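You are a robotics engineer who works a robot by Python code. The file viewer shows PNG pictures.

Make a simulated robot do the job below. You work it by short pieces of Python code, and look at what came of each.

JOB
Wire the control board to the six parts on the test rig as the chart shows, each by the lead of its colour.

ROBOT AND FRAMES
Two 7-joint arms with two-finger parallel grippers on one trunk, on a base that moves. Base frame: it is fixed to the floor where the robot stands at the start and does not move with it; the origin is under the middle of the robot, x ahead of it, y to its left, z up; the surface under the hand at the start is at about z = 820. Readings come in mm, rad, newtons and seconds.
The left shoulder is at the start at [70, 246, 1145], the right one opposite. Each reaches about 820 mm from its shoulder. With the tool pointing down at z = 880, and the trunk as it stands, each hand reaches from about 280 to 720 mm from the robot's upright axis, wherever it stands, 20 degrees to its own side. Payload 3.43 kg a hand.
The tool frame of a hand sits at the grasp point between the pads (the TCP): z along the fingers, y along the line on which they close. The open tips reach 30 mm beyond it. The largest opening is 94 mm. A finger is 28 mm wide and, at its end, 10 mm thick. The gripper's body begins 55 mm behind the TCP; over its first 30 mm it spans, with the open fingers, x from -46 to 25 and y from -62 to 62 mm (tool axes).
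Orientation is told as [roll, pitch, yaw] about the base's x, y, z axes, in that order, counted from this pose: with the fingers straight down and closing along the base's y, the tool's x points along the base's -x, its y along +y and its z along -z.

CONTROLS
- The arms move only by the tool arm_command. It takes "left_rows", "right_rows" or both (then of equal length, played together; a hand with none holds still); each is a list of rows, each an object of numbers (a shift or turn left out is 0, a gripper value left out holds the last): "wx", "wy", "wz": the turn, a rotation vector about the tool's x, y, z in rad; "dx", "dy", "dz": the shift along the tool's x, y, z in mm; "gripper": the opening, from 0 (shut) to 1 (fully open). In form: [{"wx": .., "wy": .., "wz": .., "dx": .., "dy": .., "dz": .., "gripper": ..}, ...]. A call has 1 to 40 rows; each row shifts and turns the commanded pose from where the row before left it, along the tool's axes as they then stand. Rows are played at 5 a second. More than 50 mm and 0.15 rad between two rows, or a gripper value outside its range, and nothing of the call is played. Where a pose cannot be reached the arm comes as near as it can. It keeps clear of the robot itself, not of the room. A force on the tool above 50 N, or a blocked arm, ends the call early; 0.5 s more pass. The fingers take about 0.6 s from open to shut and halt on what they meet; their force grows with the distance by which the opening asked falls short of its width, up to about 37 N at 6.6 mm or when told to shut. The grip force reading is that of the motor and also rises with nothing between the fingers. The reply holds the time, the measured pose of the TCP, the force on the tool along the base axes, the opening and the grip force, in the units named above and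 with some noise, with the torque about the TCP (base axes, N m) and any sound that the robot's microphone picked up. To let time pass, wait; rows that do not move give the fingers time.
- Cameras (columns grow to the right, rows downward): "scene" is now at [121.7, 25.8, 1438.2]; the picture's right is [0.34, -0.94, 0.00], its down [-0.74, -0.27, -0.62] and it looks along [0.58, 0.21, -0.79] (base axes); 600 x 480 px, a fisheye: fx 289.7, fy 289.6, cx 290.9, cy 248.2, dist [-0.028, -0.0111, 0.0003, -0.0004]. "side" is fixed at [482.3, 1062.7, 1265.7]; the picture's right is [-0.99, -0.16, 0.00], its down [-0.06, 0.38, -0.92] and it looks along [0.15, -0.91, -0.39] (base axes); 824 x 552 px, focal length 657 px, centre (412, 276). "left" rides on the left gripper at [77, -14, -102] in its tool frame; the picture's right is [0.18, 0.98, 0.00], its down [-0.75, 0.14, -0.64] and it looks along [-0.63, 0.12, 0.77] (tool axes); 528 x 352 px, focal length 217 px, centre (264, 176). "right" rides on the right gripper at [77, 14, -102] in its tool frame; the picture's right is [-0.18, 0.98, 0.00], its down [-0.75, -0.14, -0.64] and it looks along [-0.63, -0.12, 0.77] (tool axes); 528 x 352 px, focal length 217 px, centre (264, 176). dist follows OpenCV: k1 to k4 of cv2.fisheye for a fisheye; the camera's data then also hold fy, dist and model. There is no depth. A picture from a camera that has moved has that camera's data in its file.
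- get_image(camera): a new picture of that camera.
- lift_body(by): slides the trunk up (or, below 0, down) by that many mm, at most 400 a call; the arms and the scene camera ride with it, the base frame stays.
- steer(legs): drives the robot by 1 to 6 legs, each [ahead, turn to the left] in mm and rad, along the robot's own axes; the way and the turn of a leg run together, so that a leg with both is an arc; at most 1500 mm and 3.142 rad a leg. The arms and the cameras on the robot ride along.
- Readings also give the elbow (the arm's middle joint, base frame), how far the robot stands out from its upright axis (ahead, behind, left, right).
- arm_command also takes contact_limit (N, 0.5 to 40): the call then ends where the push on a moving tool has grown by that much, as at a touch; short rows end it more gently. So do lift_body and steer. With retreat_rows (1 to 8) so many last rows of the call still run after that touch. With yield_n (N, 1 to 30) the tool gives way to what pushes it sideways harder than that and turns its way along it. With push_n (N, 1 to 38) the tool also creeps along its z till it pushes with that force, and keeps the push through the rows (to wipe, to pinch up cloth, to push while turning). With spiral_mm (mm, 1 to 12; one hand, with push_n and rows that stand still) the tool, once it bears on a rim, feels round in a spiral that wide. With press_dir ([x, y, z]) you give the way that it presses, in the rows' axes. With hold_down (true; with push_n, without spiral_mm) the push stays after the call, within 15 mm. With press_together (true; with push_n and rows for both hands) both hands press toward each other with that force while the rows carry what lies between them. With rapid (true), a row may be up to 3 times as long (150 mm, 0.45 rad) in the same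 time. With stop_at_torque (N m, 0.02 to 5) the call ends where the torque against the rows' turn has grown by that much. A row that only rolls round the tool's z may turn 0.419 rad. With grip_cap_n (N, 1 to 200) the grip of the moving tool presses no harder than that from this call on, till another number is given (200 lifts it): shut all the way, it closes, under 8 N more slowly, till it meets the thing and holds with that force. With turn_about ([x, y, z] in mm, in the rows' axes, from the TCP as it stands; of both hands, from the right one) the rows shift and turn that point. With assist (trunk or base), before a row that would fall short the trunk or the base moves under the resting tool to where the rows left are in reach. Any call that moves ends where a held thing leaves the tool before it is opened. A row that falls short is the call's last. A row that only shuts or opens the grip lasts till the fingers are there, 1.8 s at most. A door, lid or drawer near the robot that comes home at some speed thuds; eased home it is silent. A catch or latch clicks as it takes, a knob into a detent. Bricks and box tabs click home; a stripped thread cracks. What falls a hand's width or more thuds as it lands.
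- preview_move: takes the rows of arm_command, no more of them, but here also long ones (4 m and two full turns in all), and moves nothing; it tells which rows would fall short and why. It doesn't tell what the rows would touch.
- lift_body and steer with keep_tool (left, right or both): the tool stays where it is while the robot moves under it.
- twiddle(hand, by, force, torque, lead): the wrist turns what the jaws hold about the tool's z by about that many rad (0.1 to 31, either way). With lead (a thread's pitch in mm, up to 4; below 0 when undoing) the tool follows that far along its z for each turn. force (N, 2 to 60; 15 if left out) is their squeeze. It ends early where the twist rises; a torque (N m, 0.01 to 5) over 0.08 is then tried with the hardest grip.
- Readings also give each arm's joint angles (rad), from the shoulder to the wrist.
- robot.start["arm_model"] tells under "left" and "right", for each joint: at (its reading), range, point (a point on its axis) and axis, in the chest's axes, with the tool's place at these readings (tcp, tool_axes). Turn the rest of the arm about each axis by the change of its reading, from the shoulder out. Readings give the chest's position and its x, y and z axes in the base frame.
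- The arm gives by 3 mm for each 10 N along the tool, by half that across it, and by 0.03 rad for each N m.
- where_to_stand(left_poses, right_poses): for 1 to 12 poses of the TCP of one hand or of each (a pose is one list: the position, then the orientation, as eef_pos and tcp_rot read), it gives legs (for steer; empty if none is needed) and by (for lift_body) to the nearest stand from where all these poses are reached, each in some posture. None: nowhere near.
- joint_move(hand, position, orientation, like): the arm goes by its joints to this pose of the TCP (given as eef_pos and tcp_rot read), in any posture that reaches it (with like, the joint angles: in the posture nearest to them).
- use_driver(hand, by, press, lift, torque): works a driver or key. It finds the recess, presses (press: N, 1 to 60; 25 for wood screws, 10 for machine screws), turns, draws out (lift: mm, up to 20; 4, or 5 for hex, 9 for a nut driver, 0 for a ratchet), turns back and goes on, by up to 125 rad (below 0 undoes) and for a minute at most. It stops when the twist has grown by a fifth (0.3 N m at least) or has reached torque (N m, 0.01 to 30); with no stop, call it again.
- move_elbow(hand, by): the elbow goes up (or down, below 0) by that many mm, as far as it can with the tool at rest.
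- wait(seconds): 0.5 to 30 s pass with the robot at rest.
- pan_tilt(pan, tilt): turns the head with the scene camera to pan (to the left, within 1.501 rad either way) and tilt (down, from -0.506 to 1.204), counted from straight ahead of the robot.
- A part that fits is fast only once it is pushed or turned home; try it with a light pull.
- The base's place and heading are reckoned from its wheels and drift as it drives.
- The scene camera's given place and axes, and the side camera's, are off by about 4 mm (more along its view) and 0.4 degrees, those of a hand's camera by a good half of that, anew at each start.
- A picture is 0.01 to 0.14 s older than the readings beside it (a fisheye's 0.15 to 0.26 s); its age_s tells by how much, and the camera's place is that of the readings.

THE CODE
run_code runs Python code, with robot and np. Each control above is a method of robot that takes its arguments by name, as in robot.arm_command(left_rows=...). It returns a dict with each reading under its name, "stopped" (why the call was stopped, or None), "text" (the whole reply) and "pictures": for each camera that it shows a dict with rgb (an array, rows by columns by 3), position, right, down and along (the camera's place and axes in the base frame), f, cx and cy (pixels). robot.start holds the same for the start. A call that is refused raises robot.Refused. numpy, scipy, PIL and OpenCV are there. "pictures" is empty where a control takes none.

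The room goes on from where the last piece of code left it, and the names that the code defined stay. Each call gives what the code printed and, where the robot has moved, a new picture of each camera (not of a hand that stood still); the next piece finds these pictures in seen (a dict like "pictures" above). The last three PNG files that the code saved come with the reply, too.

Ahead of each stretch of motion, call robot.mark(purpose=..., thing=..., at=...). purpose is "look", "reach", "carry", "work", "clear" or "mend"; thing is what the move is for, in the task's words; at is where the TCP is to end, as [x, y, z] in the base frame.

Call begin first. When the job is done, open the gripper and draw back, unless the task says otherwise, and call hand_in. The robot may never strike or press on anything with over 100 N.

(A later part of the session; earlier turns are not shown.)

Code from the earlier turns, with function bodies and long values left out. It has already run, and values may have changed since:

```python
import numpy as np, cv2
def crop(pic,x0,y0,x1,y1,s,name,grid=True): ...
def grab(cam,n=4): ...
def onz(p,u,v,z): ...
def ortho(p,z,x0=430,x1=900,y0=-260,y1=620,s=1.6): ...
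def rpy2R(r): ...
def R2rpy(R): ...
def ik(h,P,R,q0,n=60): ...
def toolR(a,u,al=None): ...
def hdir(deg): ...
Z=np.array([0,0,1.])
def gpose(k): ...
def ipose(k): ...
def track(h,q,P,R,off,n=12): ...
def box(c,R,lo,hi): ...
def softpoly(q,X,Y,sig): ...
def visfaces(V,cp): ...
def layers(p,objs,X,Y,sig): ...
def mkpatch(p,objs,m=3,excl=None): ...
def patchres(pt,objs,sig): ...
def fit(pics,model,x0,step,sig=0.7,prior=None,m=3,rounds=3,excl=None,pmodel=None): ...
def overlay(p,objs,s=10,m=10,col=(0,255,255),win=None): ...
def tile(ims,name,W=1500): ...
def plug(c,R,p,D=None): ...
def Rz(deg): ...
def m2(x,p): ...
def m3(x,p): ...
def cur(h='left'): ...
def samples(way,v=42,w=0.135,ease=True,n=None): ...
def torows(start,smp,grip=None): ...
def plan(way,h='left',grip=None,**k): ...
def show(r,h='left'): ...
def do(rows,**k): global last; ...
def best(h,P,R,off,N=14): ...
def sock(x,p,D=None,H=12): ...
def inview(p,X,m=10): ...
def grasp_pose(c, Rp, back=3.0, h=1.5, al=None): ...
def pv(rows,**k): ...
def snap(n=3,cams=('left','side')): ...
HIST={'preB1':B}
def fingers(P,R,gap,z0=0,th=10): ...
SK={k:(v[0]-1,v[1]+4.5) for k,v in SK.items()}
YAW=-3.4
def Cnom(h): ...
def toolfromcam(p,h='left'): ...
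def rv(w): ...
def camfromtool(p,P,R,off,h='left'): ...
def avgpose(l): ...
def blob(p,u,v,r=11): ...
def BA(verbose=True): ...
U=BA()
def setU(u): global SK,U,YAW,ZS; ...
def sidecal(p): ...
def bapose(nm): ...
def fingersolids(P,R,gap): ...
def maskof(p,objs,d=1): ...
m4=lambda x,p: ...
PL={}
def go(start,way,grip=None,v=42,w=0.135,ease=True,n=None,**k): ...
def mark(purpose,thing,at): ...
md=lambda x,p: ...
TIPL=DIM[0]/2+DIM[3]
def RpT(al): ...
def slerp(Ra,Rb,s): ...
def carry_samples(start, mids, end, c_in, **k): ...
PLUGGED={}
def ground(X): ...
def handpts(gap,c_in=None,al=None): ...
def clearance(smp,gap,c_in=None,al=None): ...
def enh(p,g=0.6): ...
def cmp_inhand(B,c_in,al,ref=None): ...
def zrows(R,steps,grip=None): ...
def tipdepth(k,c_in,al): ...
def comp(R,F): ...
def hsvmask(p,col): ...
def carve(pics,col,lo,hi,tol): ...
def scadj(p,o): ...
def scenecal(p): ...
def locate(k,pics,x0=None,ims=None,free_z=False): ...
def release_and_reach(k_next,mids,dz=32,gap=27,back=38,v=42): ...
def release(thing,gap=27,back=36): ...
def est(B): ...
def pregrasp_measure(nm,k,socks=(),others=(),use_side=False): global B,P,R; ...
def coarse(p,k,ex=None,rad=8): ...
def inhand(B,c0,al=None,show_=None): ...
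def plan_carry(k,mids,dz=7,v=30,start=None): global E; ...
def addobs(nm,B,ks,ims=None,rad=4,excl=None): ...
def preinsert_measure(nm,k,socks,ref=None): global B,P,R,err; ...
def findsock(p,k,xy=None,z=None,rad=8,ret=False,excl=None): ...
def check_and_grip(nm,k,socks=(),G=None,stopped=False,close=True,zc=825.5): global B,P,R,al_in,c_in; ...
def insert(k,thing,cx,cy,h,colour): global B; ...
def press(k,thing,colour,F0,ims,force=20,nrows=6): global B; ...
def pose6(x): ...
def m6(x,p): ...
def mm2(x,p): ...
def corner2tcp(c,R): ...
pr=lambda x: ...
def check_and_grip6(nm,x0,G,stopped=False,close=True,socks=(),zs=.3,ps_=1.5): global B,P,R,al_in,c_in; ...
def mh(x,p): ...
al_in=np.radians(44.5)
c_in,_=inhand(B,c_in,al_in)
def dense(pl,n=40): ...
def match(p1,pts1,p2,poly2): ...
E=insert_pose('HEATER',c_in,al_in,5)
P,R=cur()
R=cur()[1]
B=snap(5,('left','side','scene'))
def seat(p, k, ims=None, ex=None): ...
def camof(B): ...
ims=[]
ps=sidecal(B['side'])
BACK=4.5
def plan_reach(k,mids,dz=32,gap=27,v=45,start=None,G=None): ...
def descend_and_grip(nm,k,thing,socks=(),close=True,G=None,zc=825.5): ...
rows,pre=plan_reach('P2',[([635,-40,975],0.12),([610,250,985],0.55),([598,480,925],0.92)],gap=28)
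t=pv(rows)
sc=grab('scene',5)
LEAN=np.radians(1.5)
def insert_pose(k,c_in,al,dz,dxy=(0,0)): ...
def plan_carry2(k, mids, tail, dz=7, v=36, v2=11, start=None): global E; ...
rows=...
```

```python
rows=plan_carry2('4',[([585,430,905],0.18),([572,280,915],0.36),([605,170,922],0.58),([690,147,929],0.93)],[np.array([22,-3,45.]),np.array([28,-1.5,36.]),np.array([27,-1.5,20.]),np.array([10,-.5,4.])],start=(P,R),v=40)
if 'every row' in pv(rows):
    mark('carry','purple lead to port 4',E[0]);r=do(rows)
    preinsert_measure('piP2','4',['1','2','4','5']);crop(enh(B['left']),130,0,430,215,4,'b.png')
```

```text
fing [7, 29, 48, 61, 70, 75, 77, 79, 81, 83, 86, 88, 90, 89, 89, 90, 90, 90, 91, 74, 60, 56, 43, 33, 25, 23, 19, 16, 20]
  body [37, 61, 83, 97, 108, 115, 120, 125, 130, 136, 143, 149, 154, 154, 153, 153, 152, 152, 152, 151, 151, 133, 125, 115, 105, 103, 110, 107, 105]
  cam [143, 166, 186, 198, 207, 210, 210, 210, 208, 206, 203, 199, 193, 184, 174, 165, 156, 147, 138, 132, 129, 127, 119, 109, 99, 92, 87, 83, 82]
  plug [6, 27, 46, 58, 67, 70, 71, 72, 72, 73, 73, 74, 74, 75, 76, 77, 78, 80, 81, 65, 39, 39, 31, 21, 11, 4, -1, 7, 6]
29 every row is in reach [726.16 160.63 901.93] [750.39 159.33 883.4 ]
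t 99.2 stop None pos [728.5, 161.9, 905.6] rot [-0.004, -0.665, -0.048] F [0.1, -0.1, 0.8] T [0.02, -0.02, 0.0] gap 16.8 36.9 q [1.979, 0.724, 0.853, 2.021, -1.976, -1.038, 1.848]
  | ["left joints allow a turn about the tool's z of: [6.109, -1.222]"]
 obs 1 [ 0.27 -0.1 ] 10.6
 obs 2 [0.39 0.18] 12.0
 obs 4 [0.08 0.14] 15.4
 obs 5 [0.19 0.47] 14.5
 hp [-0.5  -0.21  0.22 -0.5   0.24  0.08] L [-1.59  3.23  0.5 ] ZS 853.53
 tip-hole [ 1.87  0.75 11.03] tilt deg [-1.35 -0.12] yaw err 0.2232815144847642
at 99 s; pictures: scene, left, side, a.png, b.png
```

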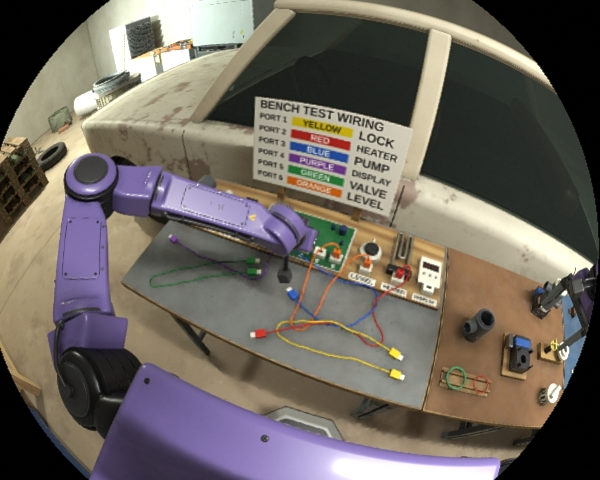

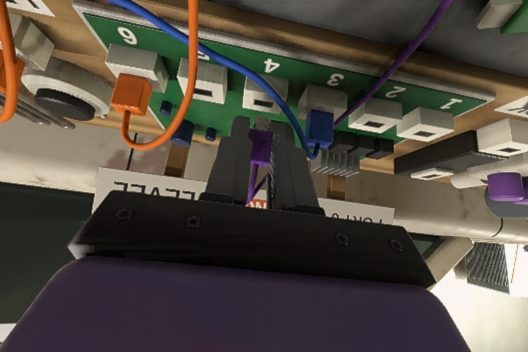

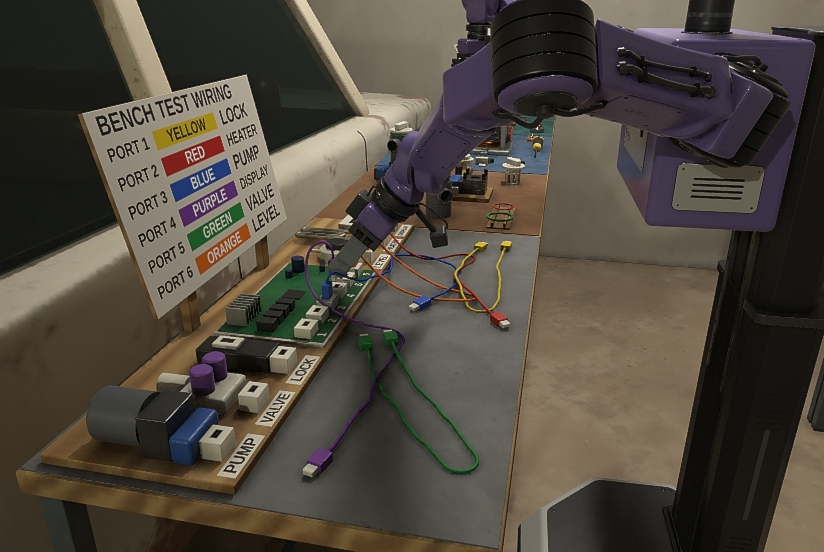

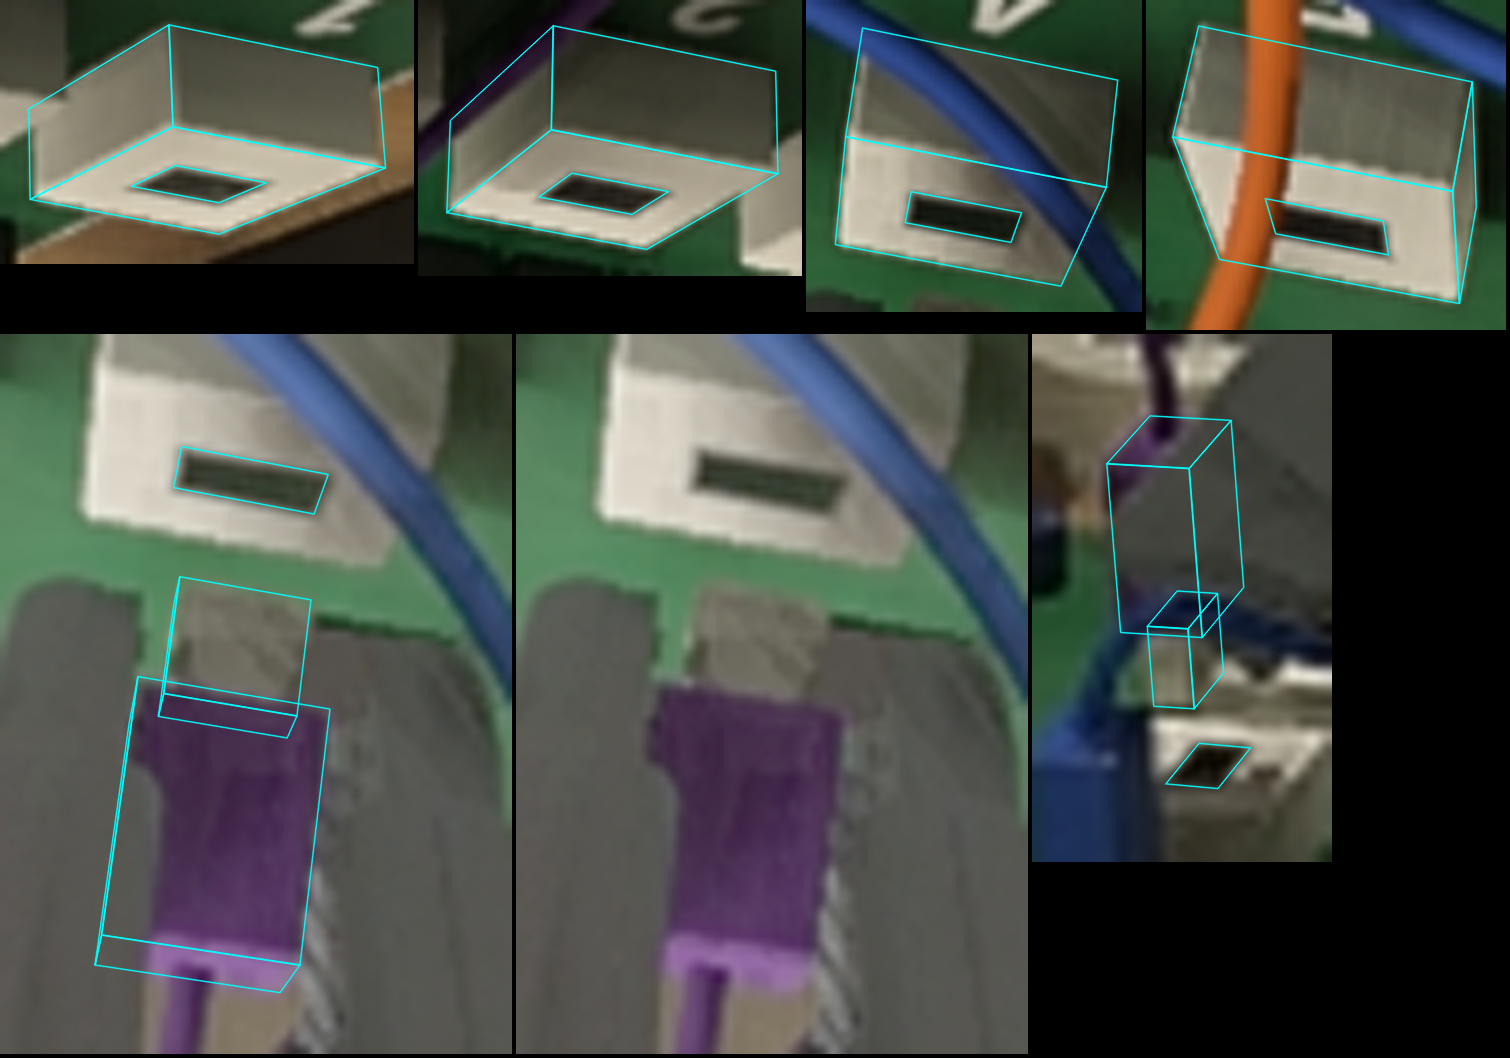

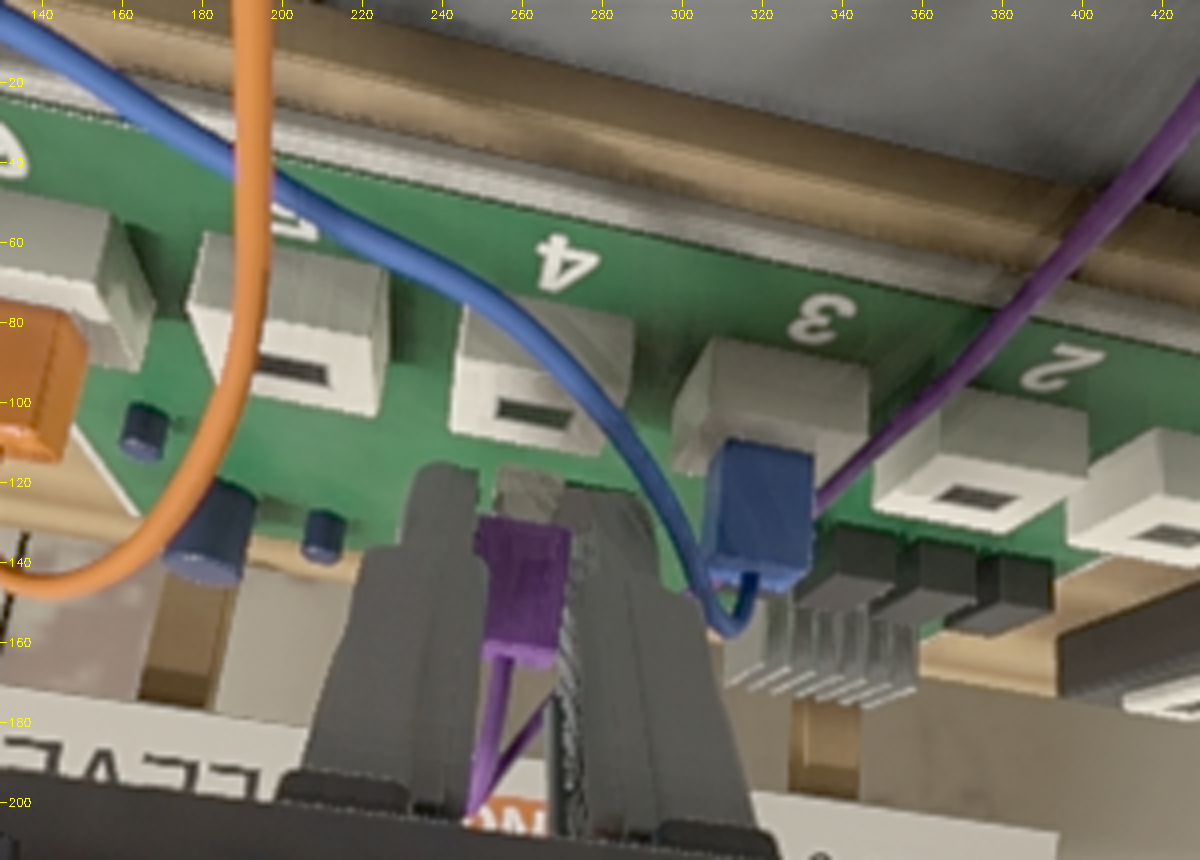

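```python
B=snap(6,('left','side','scene'))
crop(enh(B['side'],.75),285,225,425,410,7,'a.png');crop(B['scene'],140,205,320,320,7,'b.png')
p=camfromtool(B['left'],P,R,U['L']);ps=sidecal(B['side'])
match(p,[(335,123),(350,109),(370,92),(395,64),(415,38),(435,12)],ps,[(306,270),(309,285),(316,297),(327,307),(345,317),(365,324),(385,328)])
print(SK['3'],SK['2'])
```

```text
(335, 123) [759.34 218.51 855.21] tool [ 8.71 58.7  57.29] res 0.3
(350, 109) [747.32 224.59 848.64] tool [22.43 64.2  54.85] res 0.0
(370, 92) [731.52 230.64 843.67] tool [38.15 69.47 48.84] res 0.2
(395, 64) [711.93 234.55 836.79] tool [57.94 72.42 42.05] res 0.7
(415, 38) [696.93 235.17 832.61] tool [72.34 72.31 36.08] res 0.7
(435, 12) [684.4  235.47 829.43] tool [84.16 72.   30.86] res 0.3
(np.float64(752.2272055370452), np.float64(203.32792671971134)) (np.float64(754.5924966804328), np.float64(247.28481670910222))
at 99 s; pictures: a.png, b.png
```

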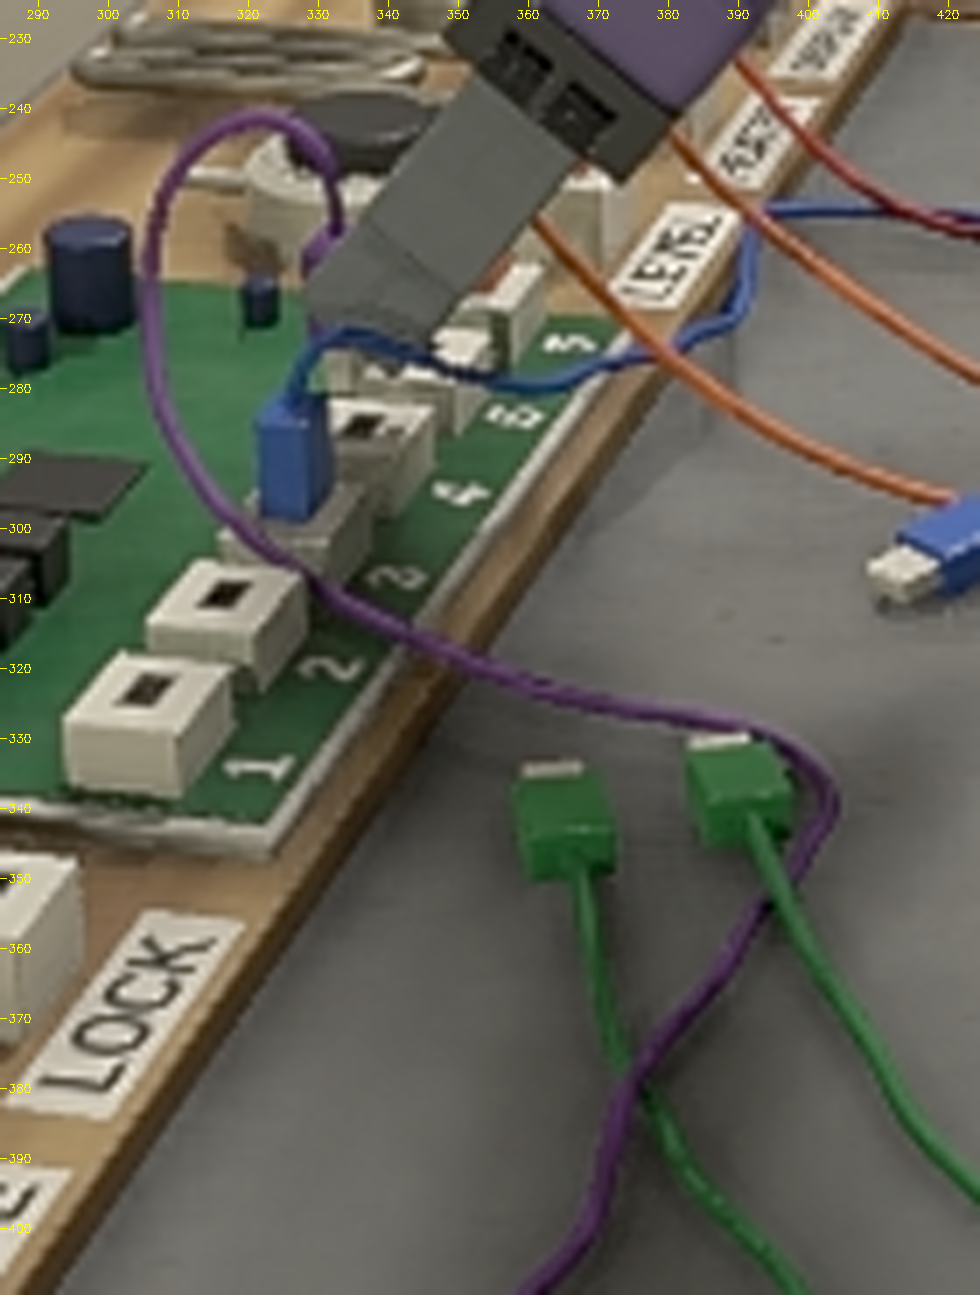

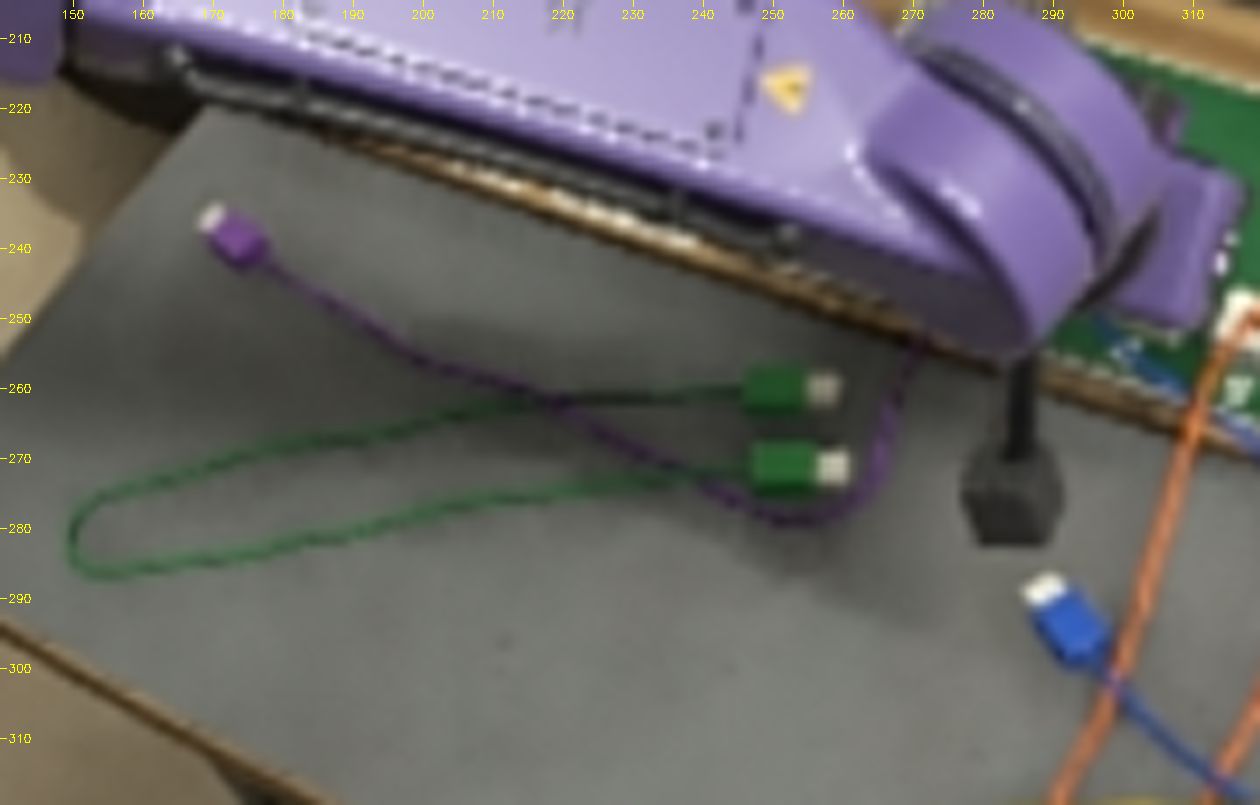

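```python
print('blue');match(p,[(312,157),(305,146),(298,130),(288,109),(275,91),(260,79),(240,67),(210,52),(170,30)],ps,[(327,281),(329,275),(334,272),(341,274),(348,277),(358,280),(367,279),(378,275),(390,270)])
print('fingers',P+R@[14,19,30],P+R@[14,8.4,30],P+R@[16,26,3])
ims=[];PL['P1']=(665,535,75);x=coarse(ps,'P1',rad=14);PL['P1']=tuple(locate('P1',[ps],x,ims));PL['G2']=tuple(locate('G2',[ps],None,ims));tile(ims,'a.png')
for u_,v_ in[(385,328),(394,330),(401,335),(403.5,340),(400,347),(394,355)]:print(onz(ps,u_+.5,v_+.5,822))
```

```text
blue
(312, 157) [741.05 196.55 892.37] tool [-0.64 35.75 17.5 ] res 0.2
(305, 146) [751.5  193.88 881.27] tool [-2.11 33.63 32.76] res 0.0
(298, 130) [727.76 182.61 881.07] tool [16.26 21.2  18.67] res 0.0
(288, 109) [718.44 173.67 873.56] tool [27.88 11.83 19.14] res 0.1
(275, 91) [712.   164.48 867.73] tool [36.2   2.34 20.08] res 0.0
(260, 79) [707.84 155.44 864.91] tool [40.87 -6.88 20.03] res 0.1
(240, 67) [706.67 144.15 860.65] tool [ 44.   -18.2   23.04] res 0.1
(210, 52) [707.96 127.01 853.64] tool [ 46.67 -35.23  29.92] res 0.1
(170, 30) [702.68 106.75 849.29] tool [ 52.75 -55.72  30.77] res 0.1
fingers [736.4  179.96 873.55] [735.87 169.37 873.59] [718.55 187.92 893.55]
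P1 [664.27 536.76  72.38] [0.07 0.07 0.26] 7.4
G2 [643.42 264.9  -65.26] [0.19 0.21 0.73] 8.4
[658.33 228.73 822.  ]
[644.11 232.81 822.  ]
[631.28 246.34 822.  ]
[625.11 260.48 822.  ]
[626.35 281.14 822.  ]
[630.39 304.19 822.  ]
at 99 s; pictures: a.png
```

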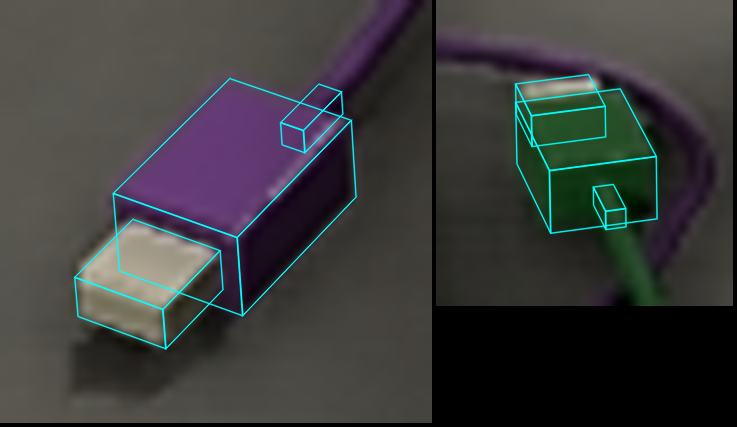

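```python
import inspect
print(cur())
```

```text
(array([728.5, 161.9, 905.6]), array([[-0.79,  0.05,  0.62],
       [ 0.04,  1.  , -0.03],
       [-0.62, -0.  , -0.79]]))
at 99 s; pictures: none, as the robot has not moved
```

```python
B=snap(3,('left','side','scene'))
from PIL import Image
for c in ['left','side','scene']:
    im=Image.fromarray(np.clip(B[c]['rgb'],0,255).astype(np.uint8))
    s={'left':3,'side':2,'scene':2.5}[c]
    im.resize((int(im.width*s),int(im.height*s)),Image.BICUBIC).save(f'{c}_now.png')
print(B.keys())
```

```text
dict_keys(['left', 'side', 'scene', 'P', 'R', 'gap'])
at 99 s; pictures: left_now.png, side_now.png, scene_now.png
```

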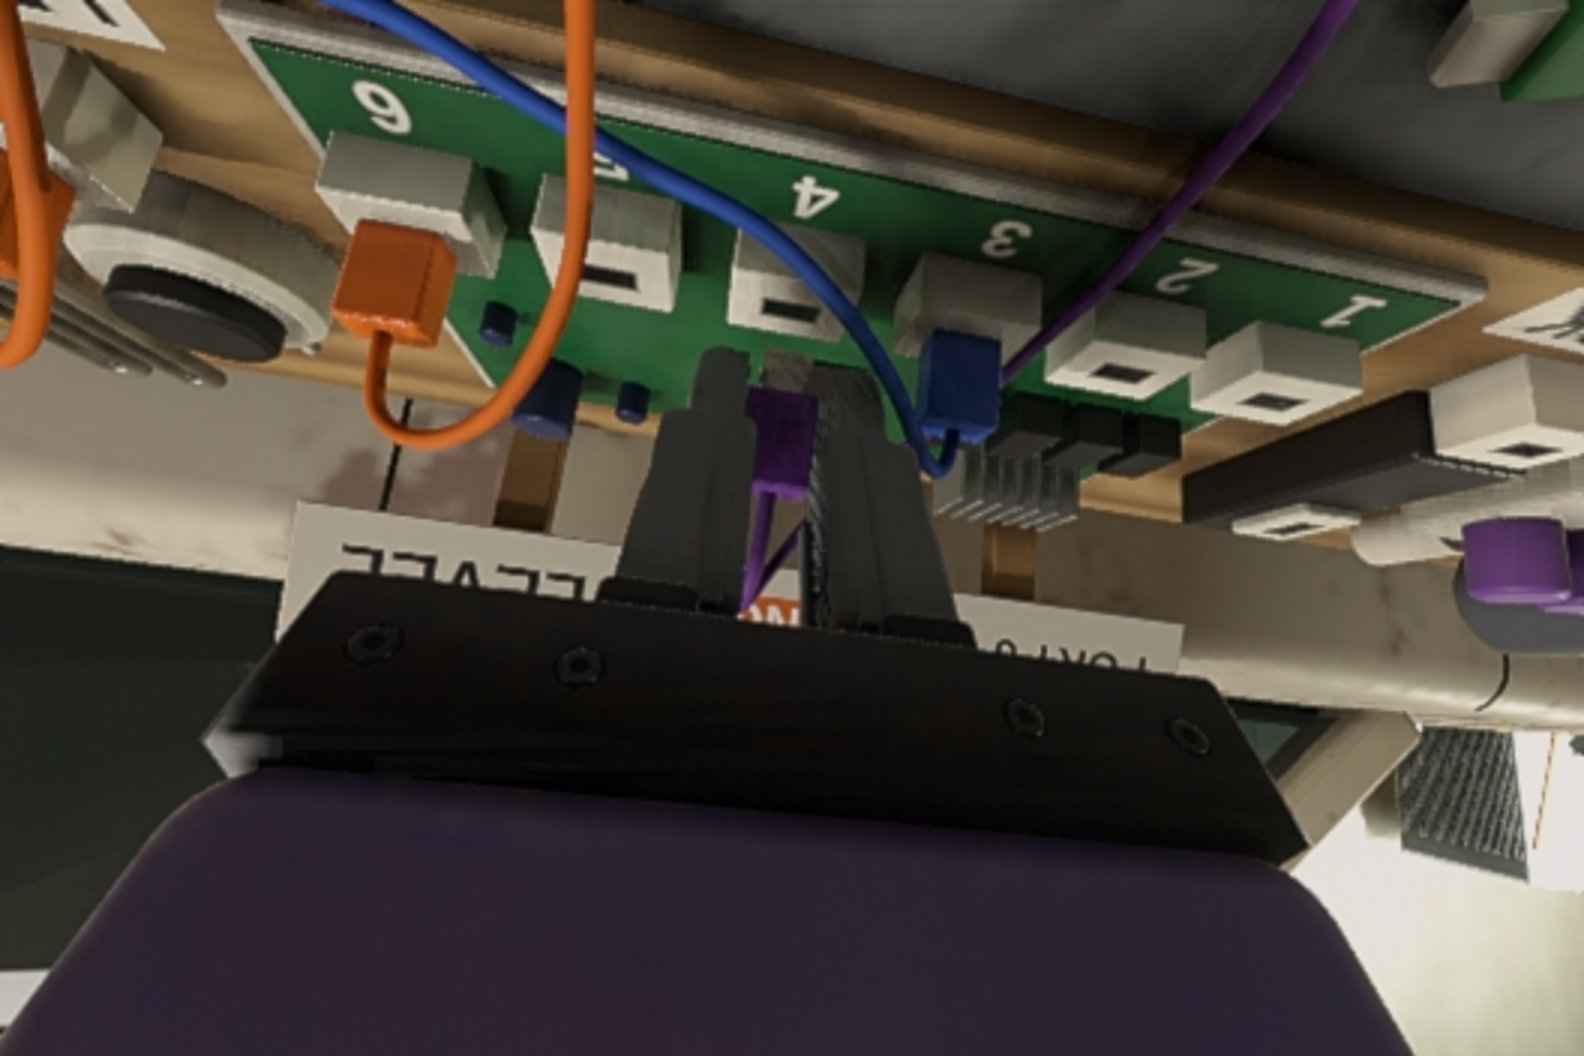

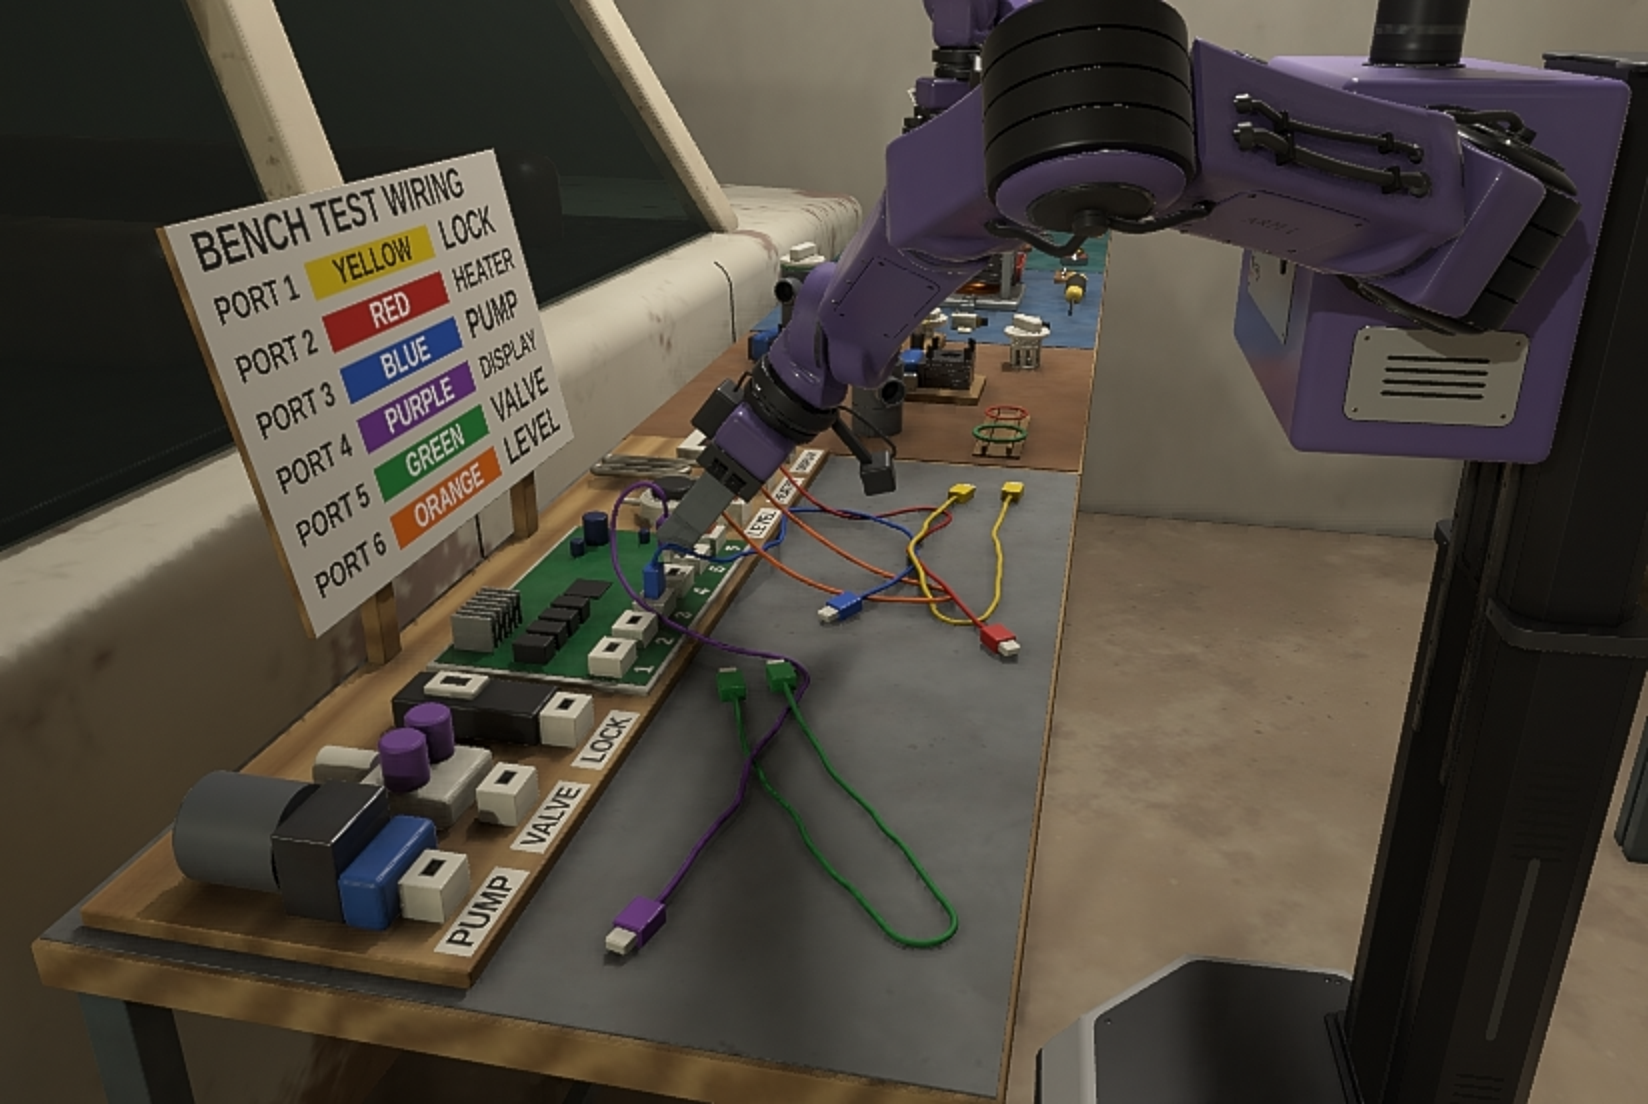

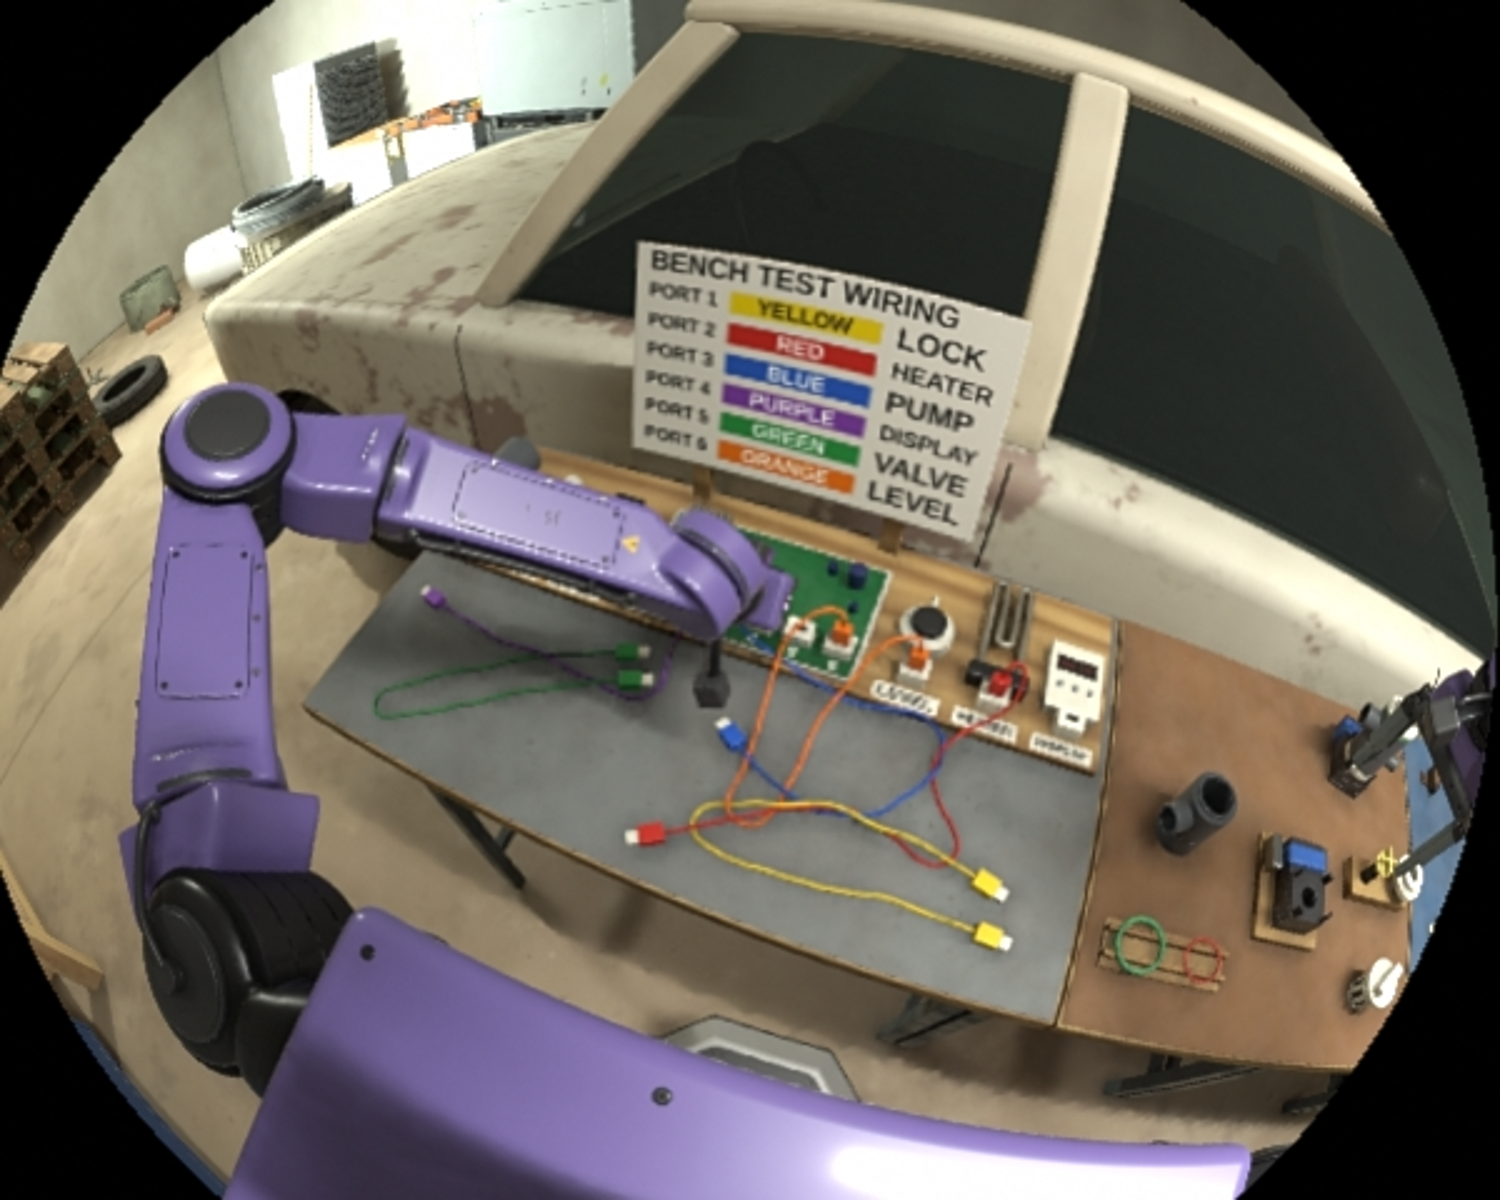

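```python
crop(B['side'],280,220,430,400,8,'a.png')
```

```text
at 99 s; pictures: a.png
```

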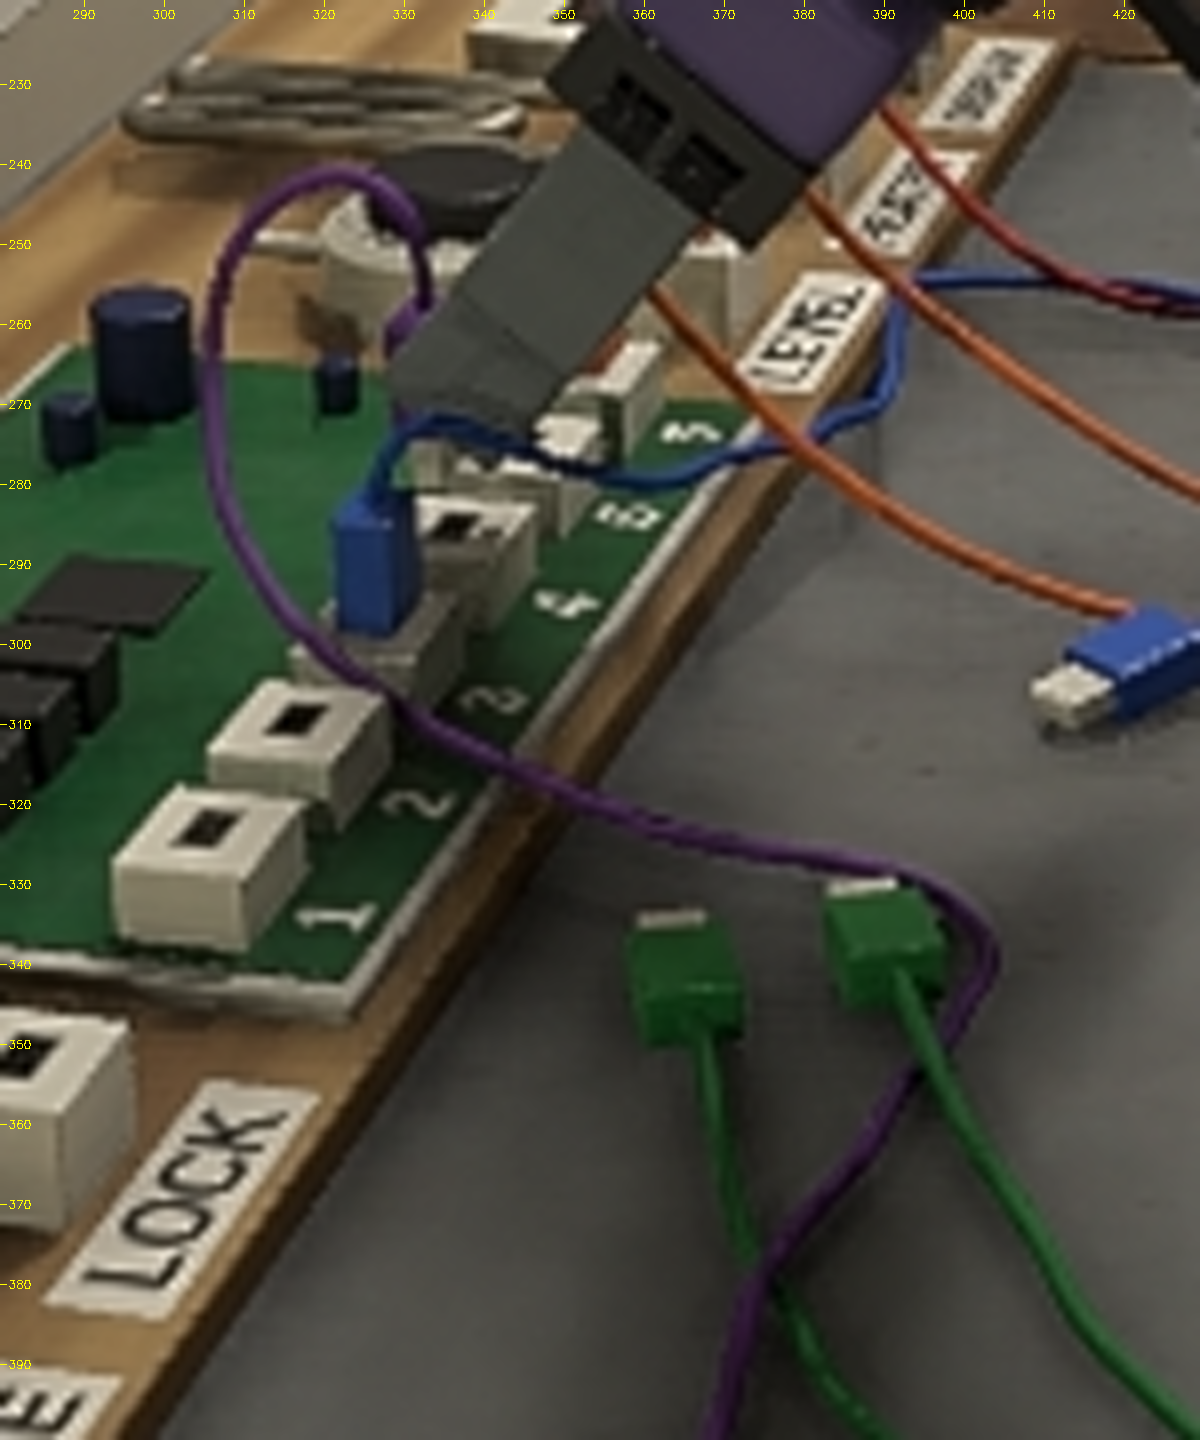

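```python
print(err,c_in,np.degrees(al_in))
ok=insert('4','purple lead in port 4',-1.7,-0.8,err[2],'purple');print(ok,PLUGGED)
```

```text
[ 1.87  0.75 11.03] [-7.76  0.   29.53] 39.420791569425276
t 101.0 stop None pos [724.7, 160.0, 891.2] rot [-0.001, -0.671, -0.045] F [0.8, 1.4, 6.2] T [0.07, -0.13, 0.03] gap 16.8 37.0 q [1.944, 0.712, 0.845, 2.014, -2.03, -1.035, 1.89]
  | ["left joints allow a turn about the tool's z of: [6.109, -1.222]"]
 depth 3.4 dF [0.7 1.5 5.4]
t 102.5 stop None pos [725.3, 160.9, 884.2] rot [-0.002, -0.68, -0.047] F [-2.0, 1.9, 15.1] T [0.03, -0.32, 0.04] gap 16.8 36.4 q [1.92, 0.707, 0.841, 2.005, -2.075, -1.028, 1.915]
  | ["left joints allow a turn about the tool's z of: [6.109, -1.222]", 'heard: snap']
 tip [ -0.17   0.27 -10.26]
t 103.8 stop None pos [726.1, 160.6, 883.7] rot [-0.002, -0.662, -0.047] F [0.7, 0.0, -2.3] T [-0.02, 0.02, 0.0] gap 16.8 37.3 q [1.936, 0.703, 0.838, 2.005, -2.039, -1.025, 1.894]
  | ["left joints allow a turn about the tool's z of: [6.109, -1.222]"]
 tip [ -0.11   0.01 -11.2 ] dF [ 0.65  0.05 -2.7 ]
True {'3': 'blue', '6': 'orange', 'LEVEL': 'orange', 'HEATER': 'red', '4': 'purple'}
at 104 s; pictures: scene, left, side, a.png
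```

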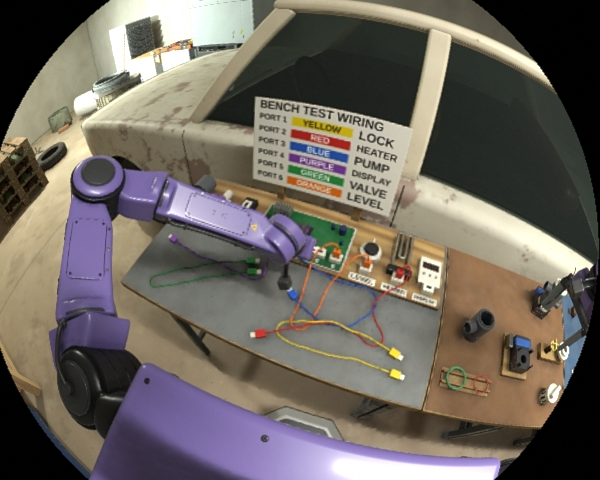

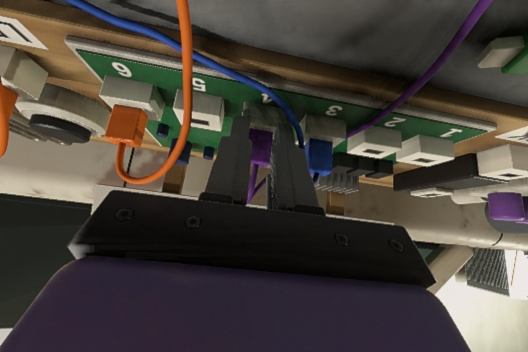

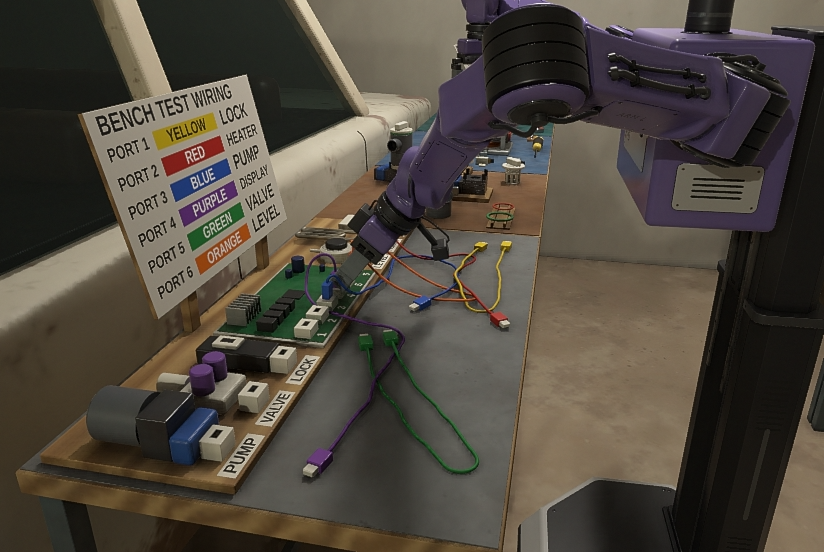

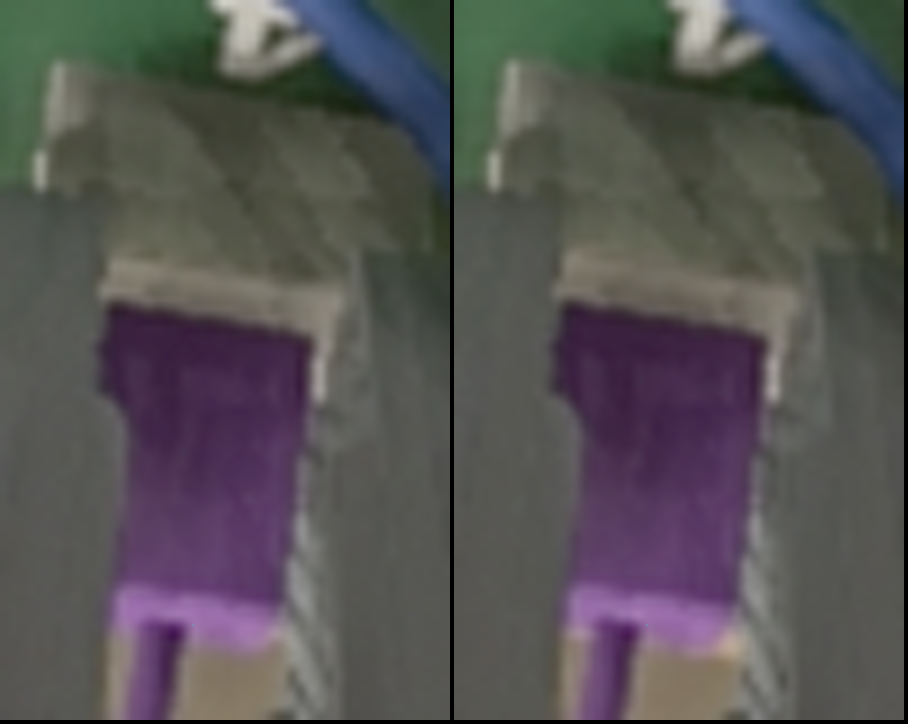

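```python
B=snap(5,('left','side','scene'))
ps=sidecal(B['side']);pc=scenecal(B['scene'])
a=ortho(ps,822,580,760,180,380,s=4.5);b=ortho(pc,822,580,760,180,380,s=4.5)
for im in (a,b):
    for k in ['G1','G2']:
        x,y,t=PL[k];d=hdir(t);n=hdir(t+90)
        pts=[np.array([x,y,0])+i*11.6*d+j*8.5*n for i,j in[(-1,-1),(1,-1),(1,1),(-1,1)]]
        pp=np.array([[(380-p[1])*4.5,(760-p[0])*4.5] for p in pts]).astype(np.int32);cv2.polylines(im,[pp],True,(0,255,255),1)
tile([a,b],'a.png',1900)
print(PL)
```

```text
{'P1': (np.float64(664.2728155006641), np.float64(536.7592540908407), np.float64(72.38150938850488)), 'P2': (np.float64(603.4496797982765), np.float64(559.3894764965863), np.float64(79.15340019133697)), 'G1': (np.float64(675.0023481144328), np.float64(280.9261170214781), np.float64(-67.65662315863138)), 'G2': (np.float64(643.4220140612105), np.float64(264.89766494520455), np.float64(-65.2577001207815)), 'B2': (np.float64(623.4941762593737), np.float64(111.81096262649885), 47.3), 'O1': (np.float64(653.2914975238133), np.float64(-112.26583368308894), np.float64(-77.03457284577475)), 'O2': (np.float64(620.7631068313402), np.float64(-131.88176663327755), np.float64(-80.81472395423704)), 'Y1': (np.float64(535.752087572924), np.float64(-141.8425362641258), np.float64(-103.50438285619407)), 'Y2': (np.float64(496.77272876476366), np.float64(-140.0751804633545), np.float64(-100.12021453467314)), 'R1': (519.7, 161.2, 105.3), 'R2': (np.float64(489.6607341390478), np.float64(181.32893721359125), np.float64(104.26409713120364))}
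at 104 s; pictures: a.png
```

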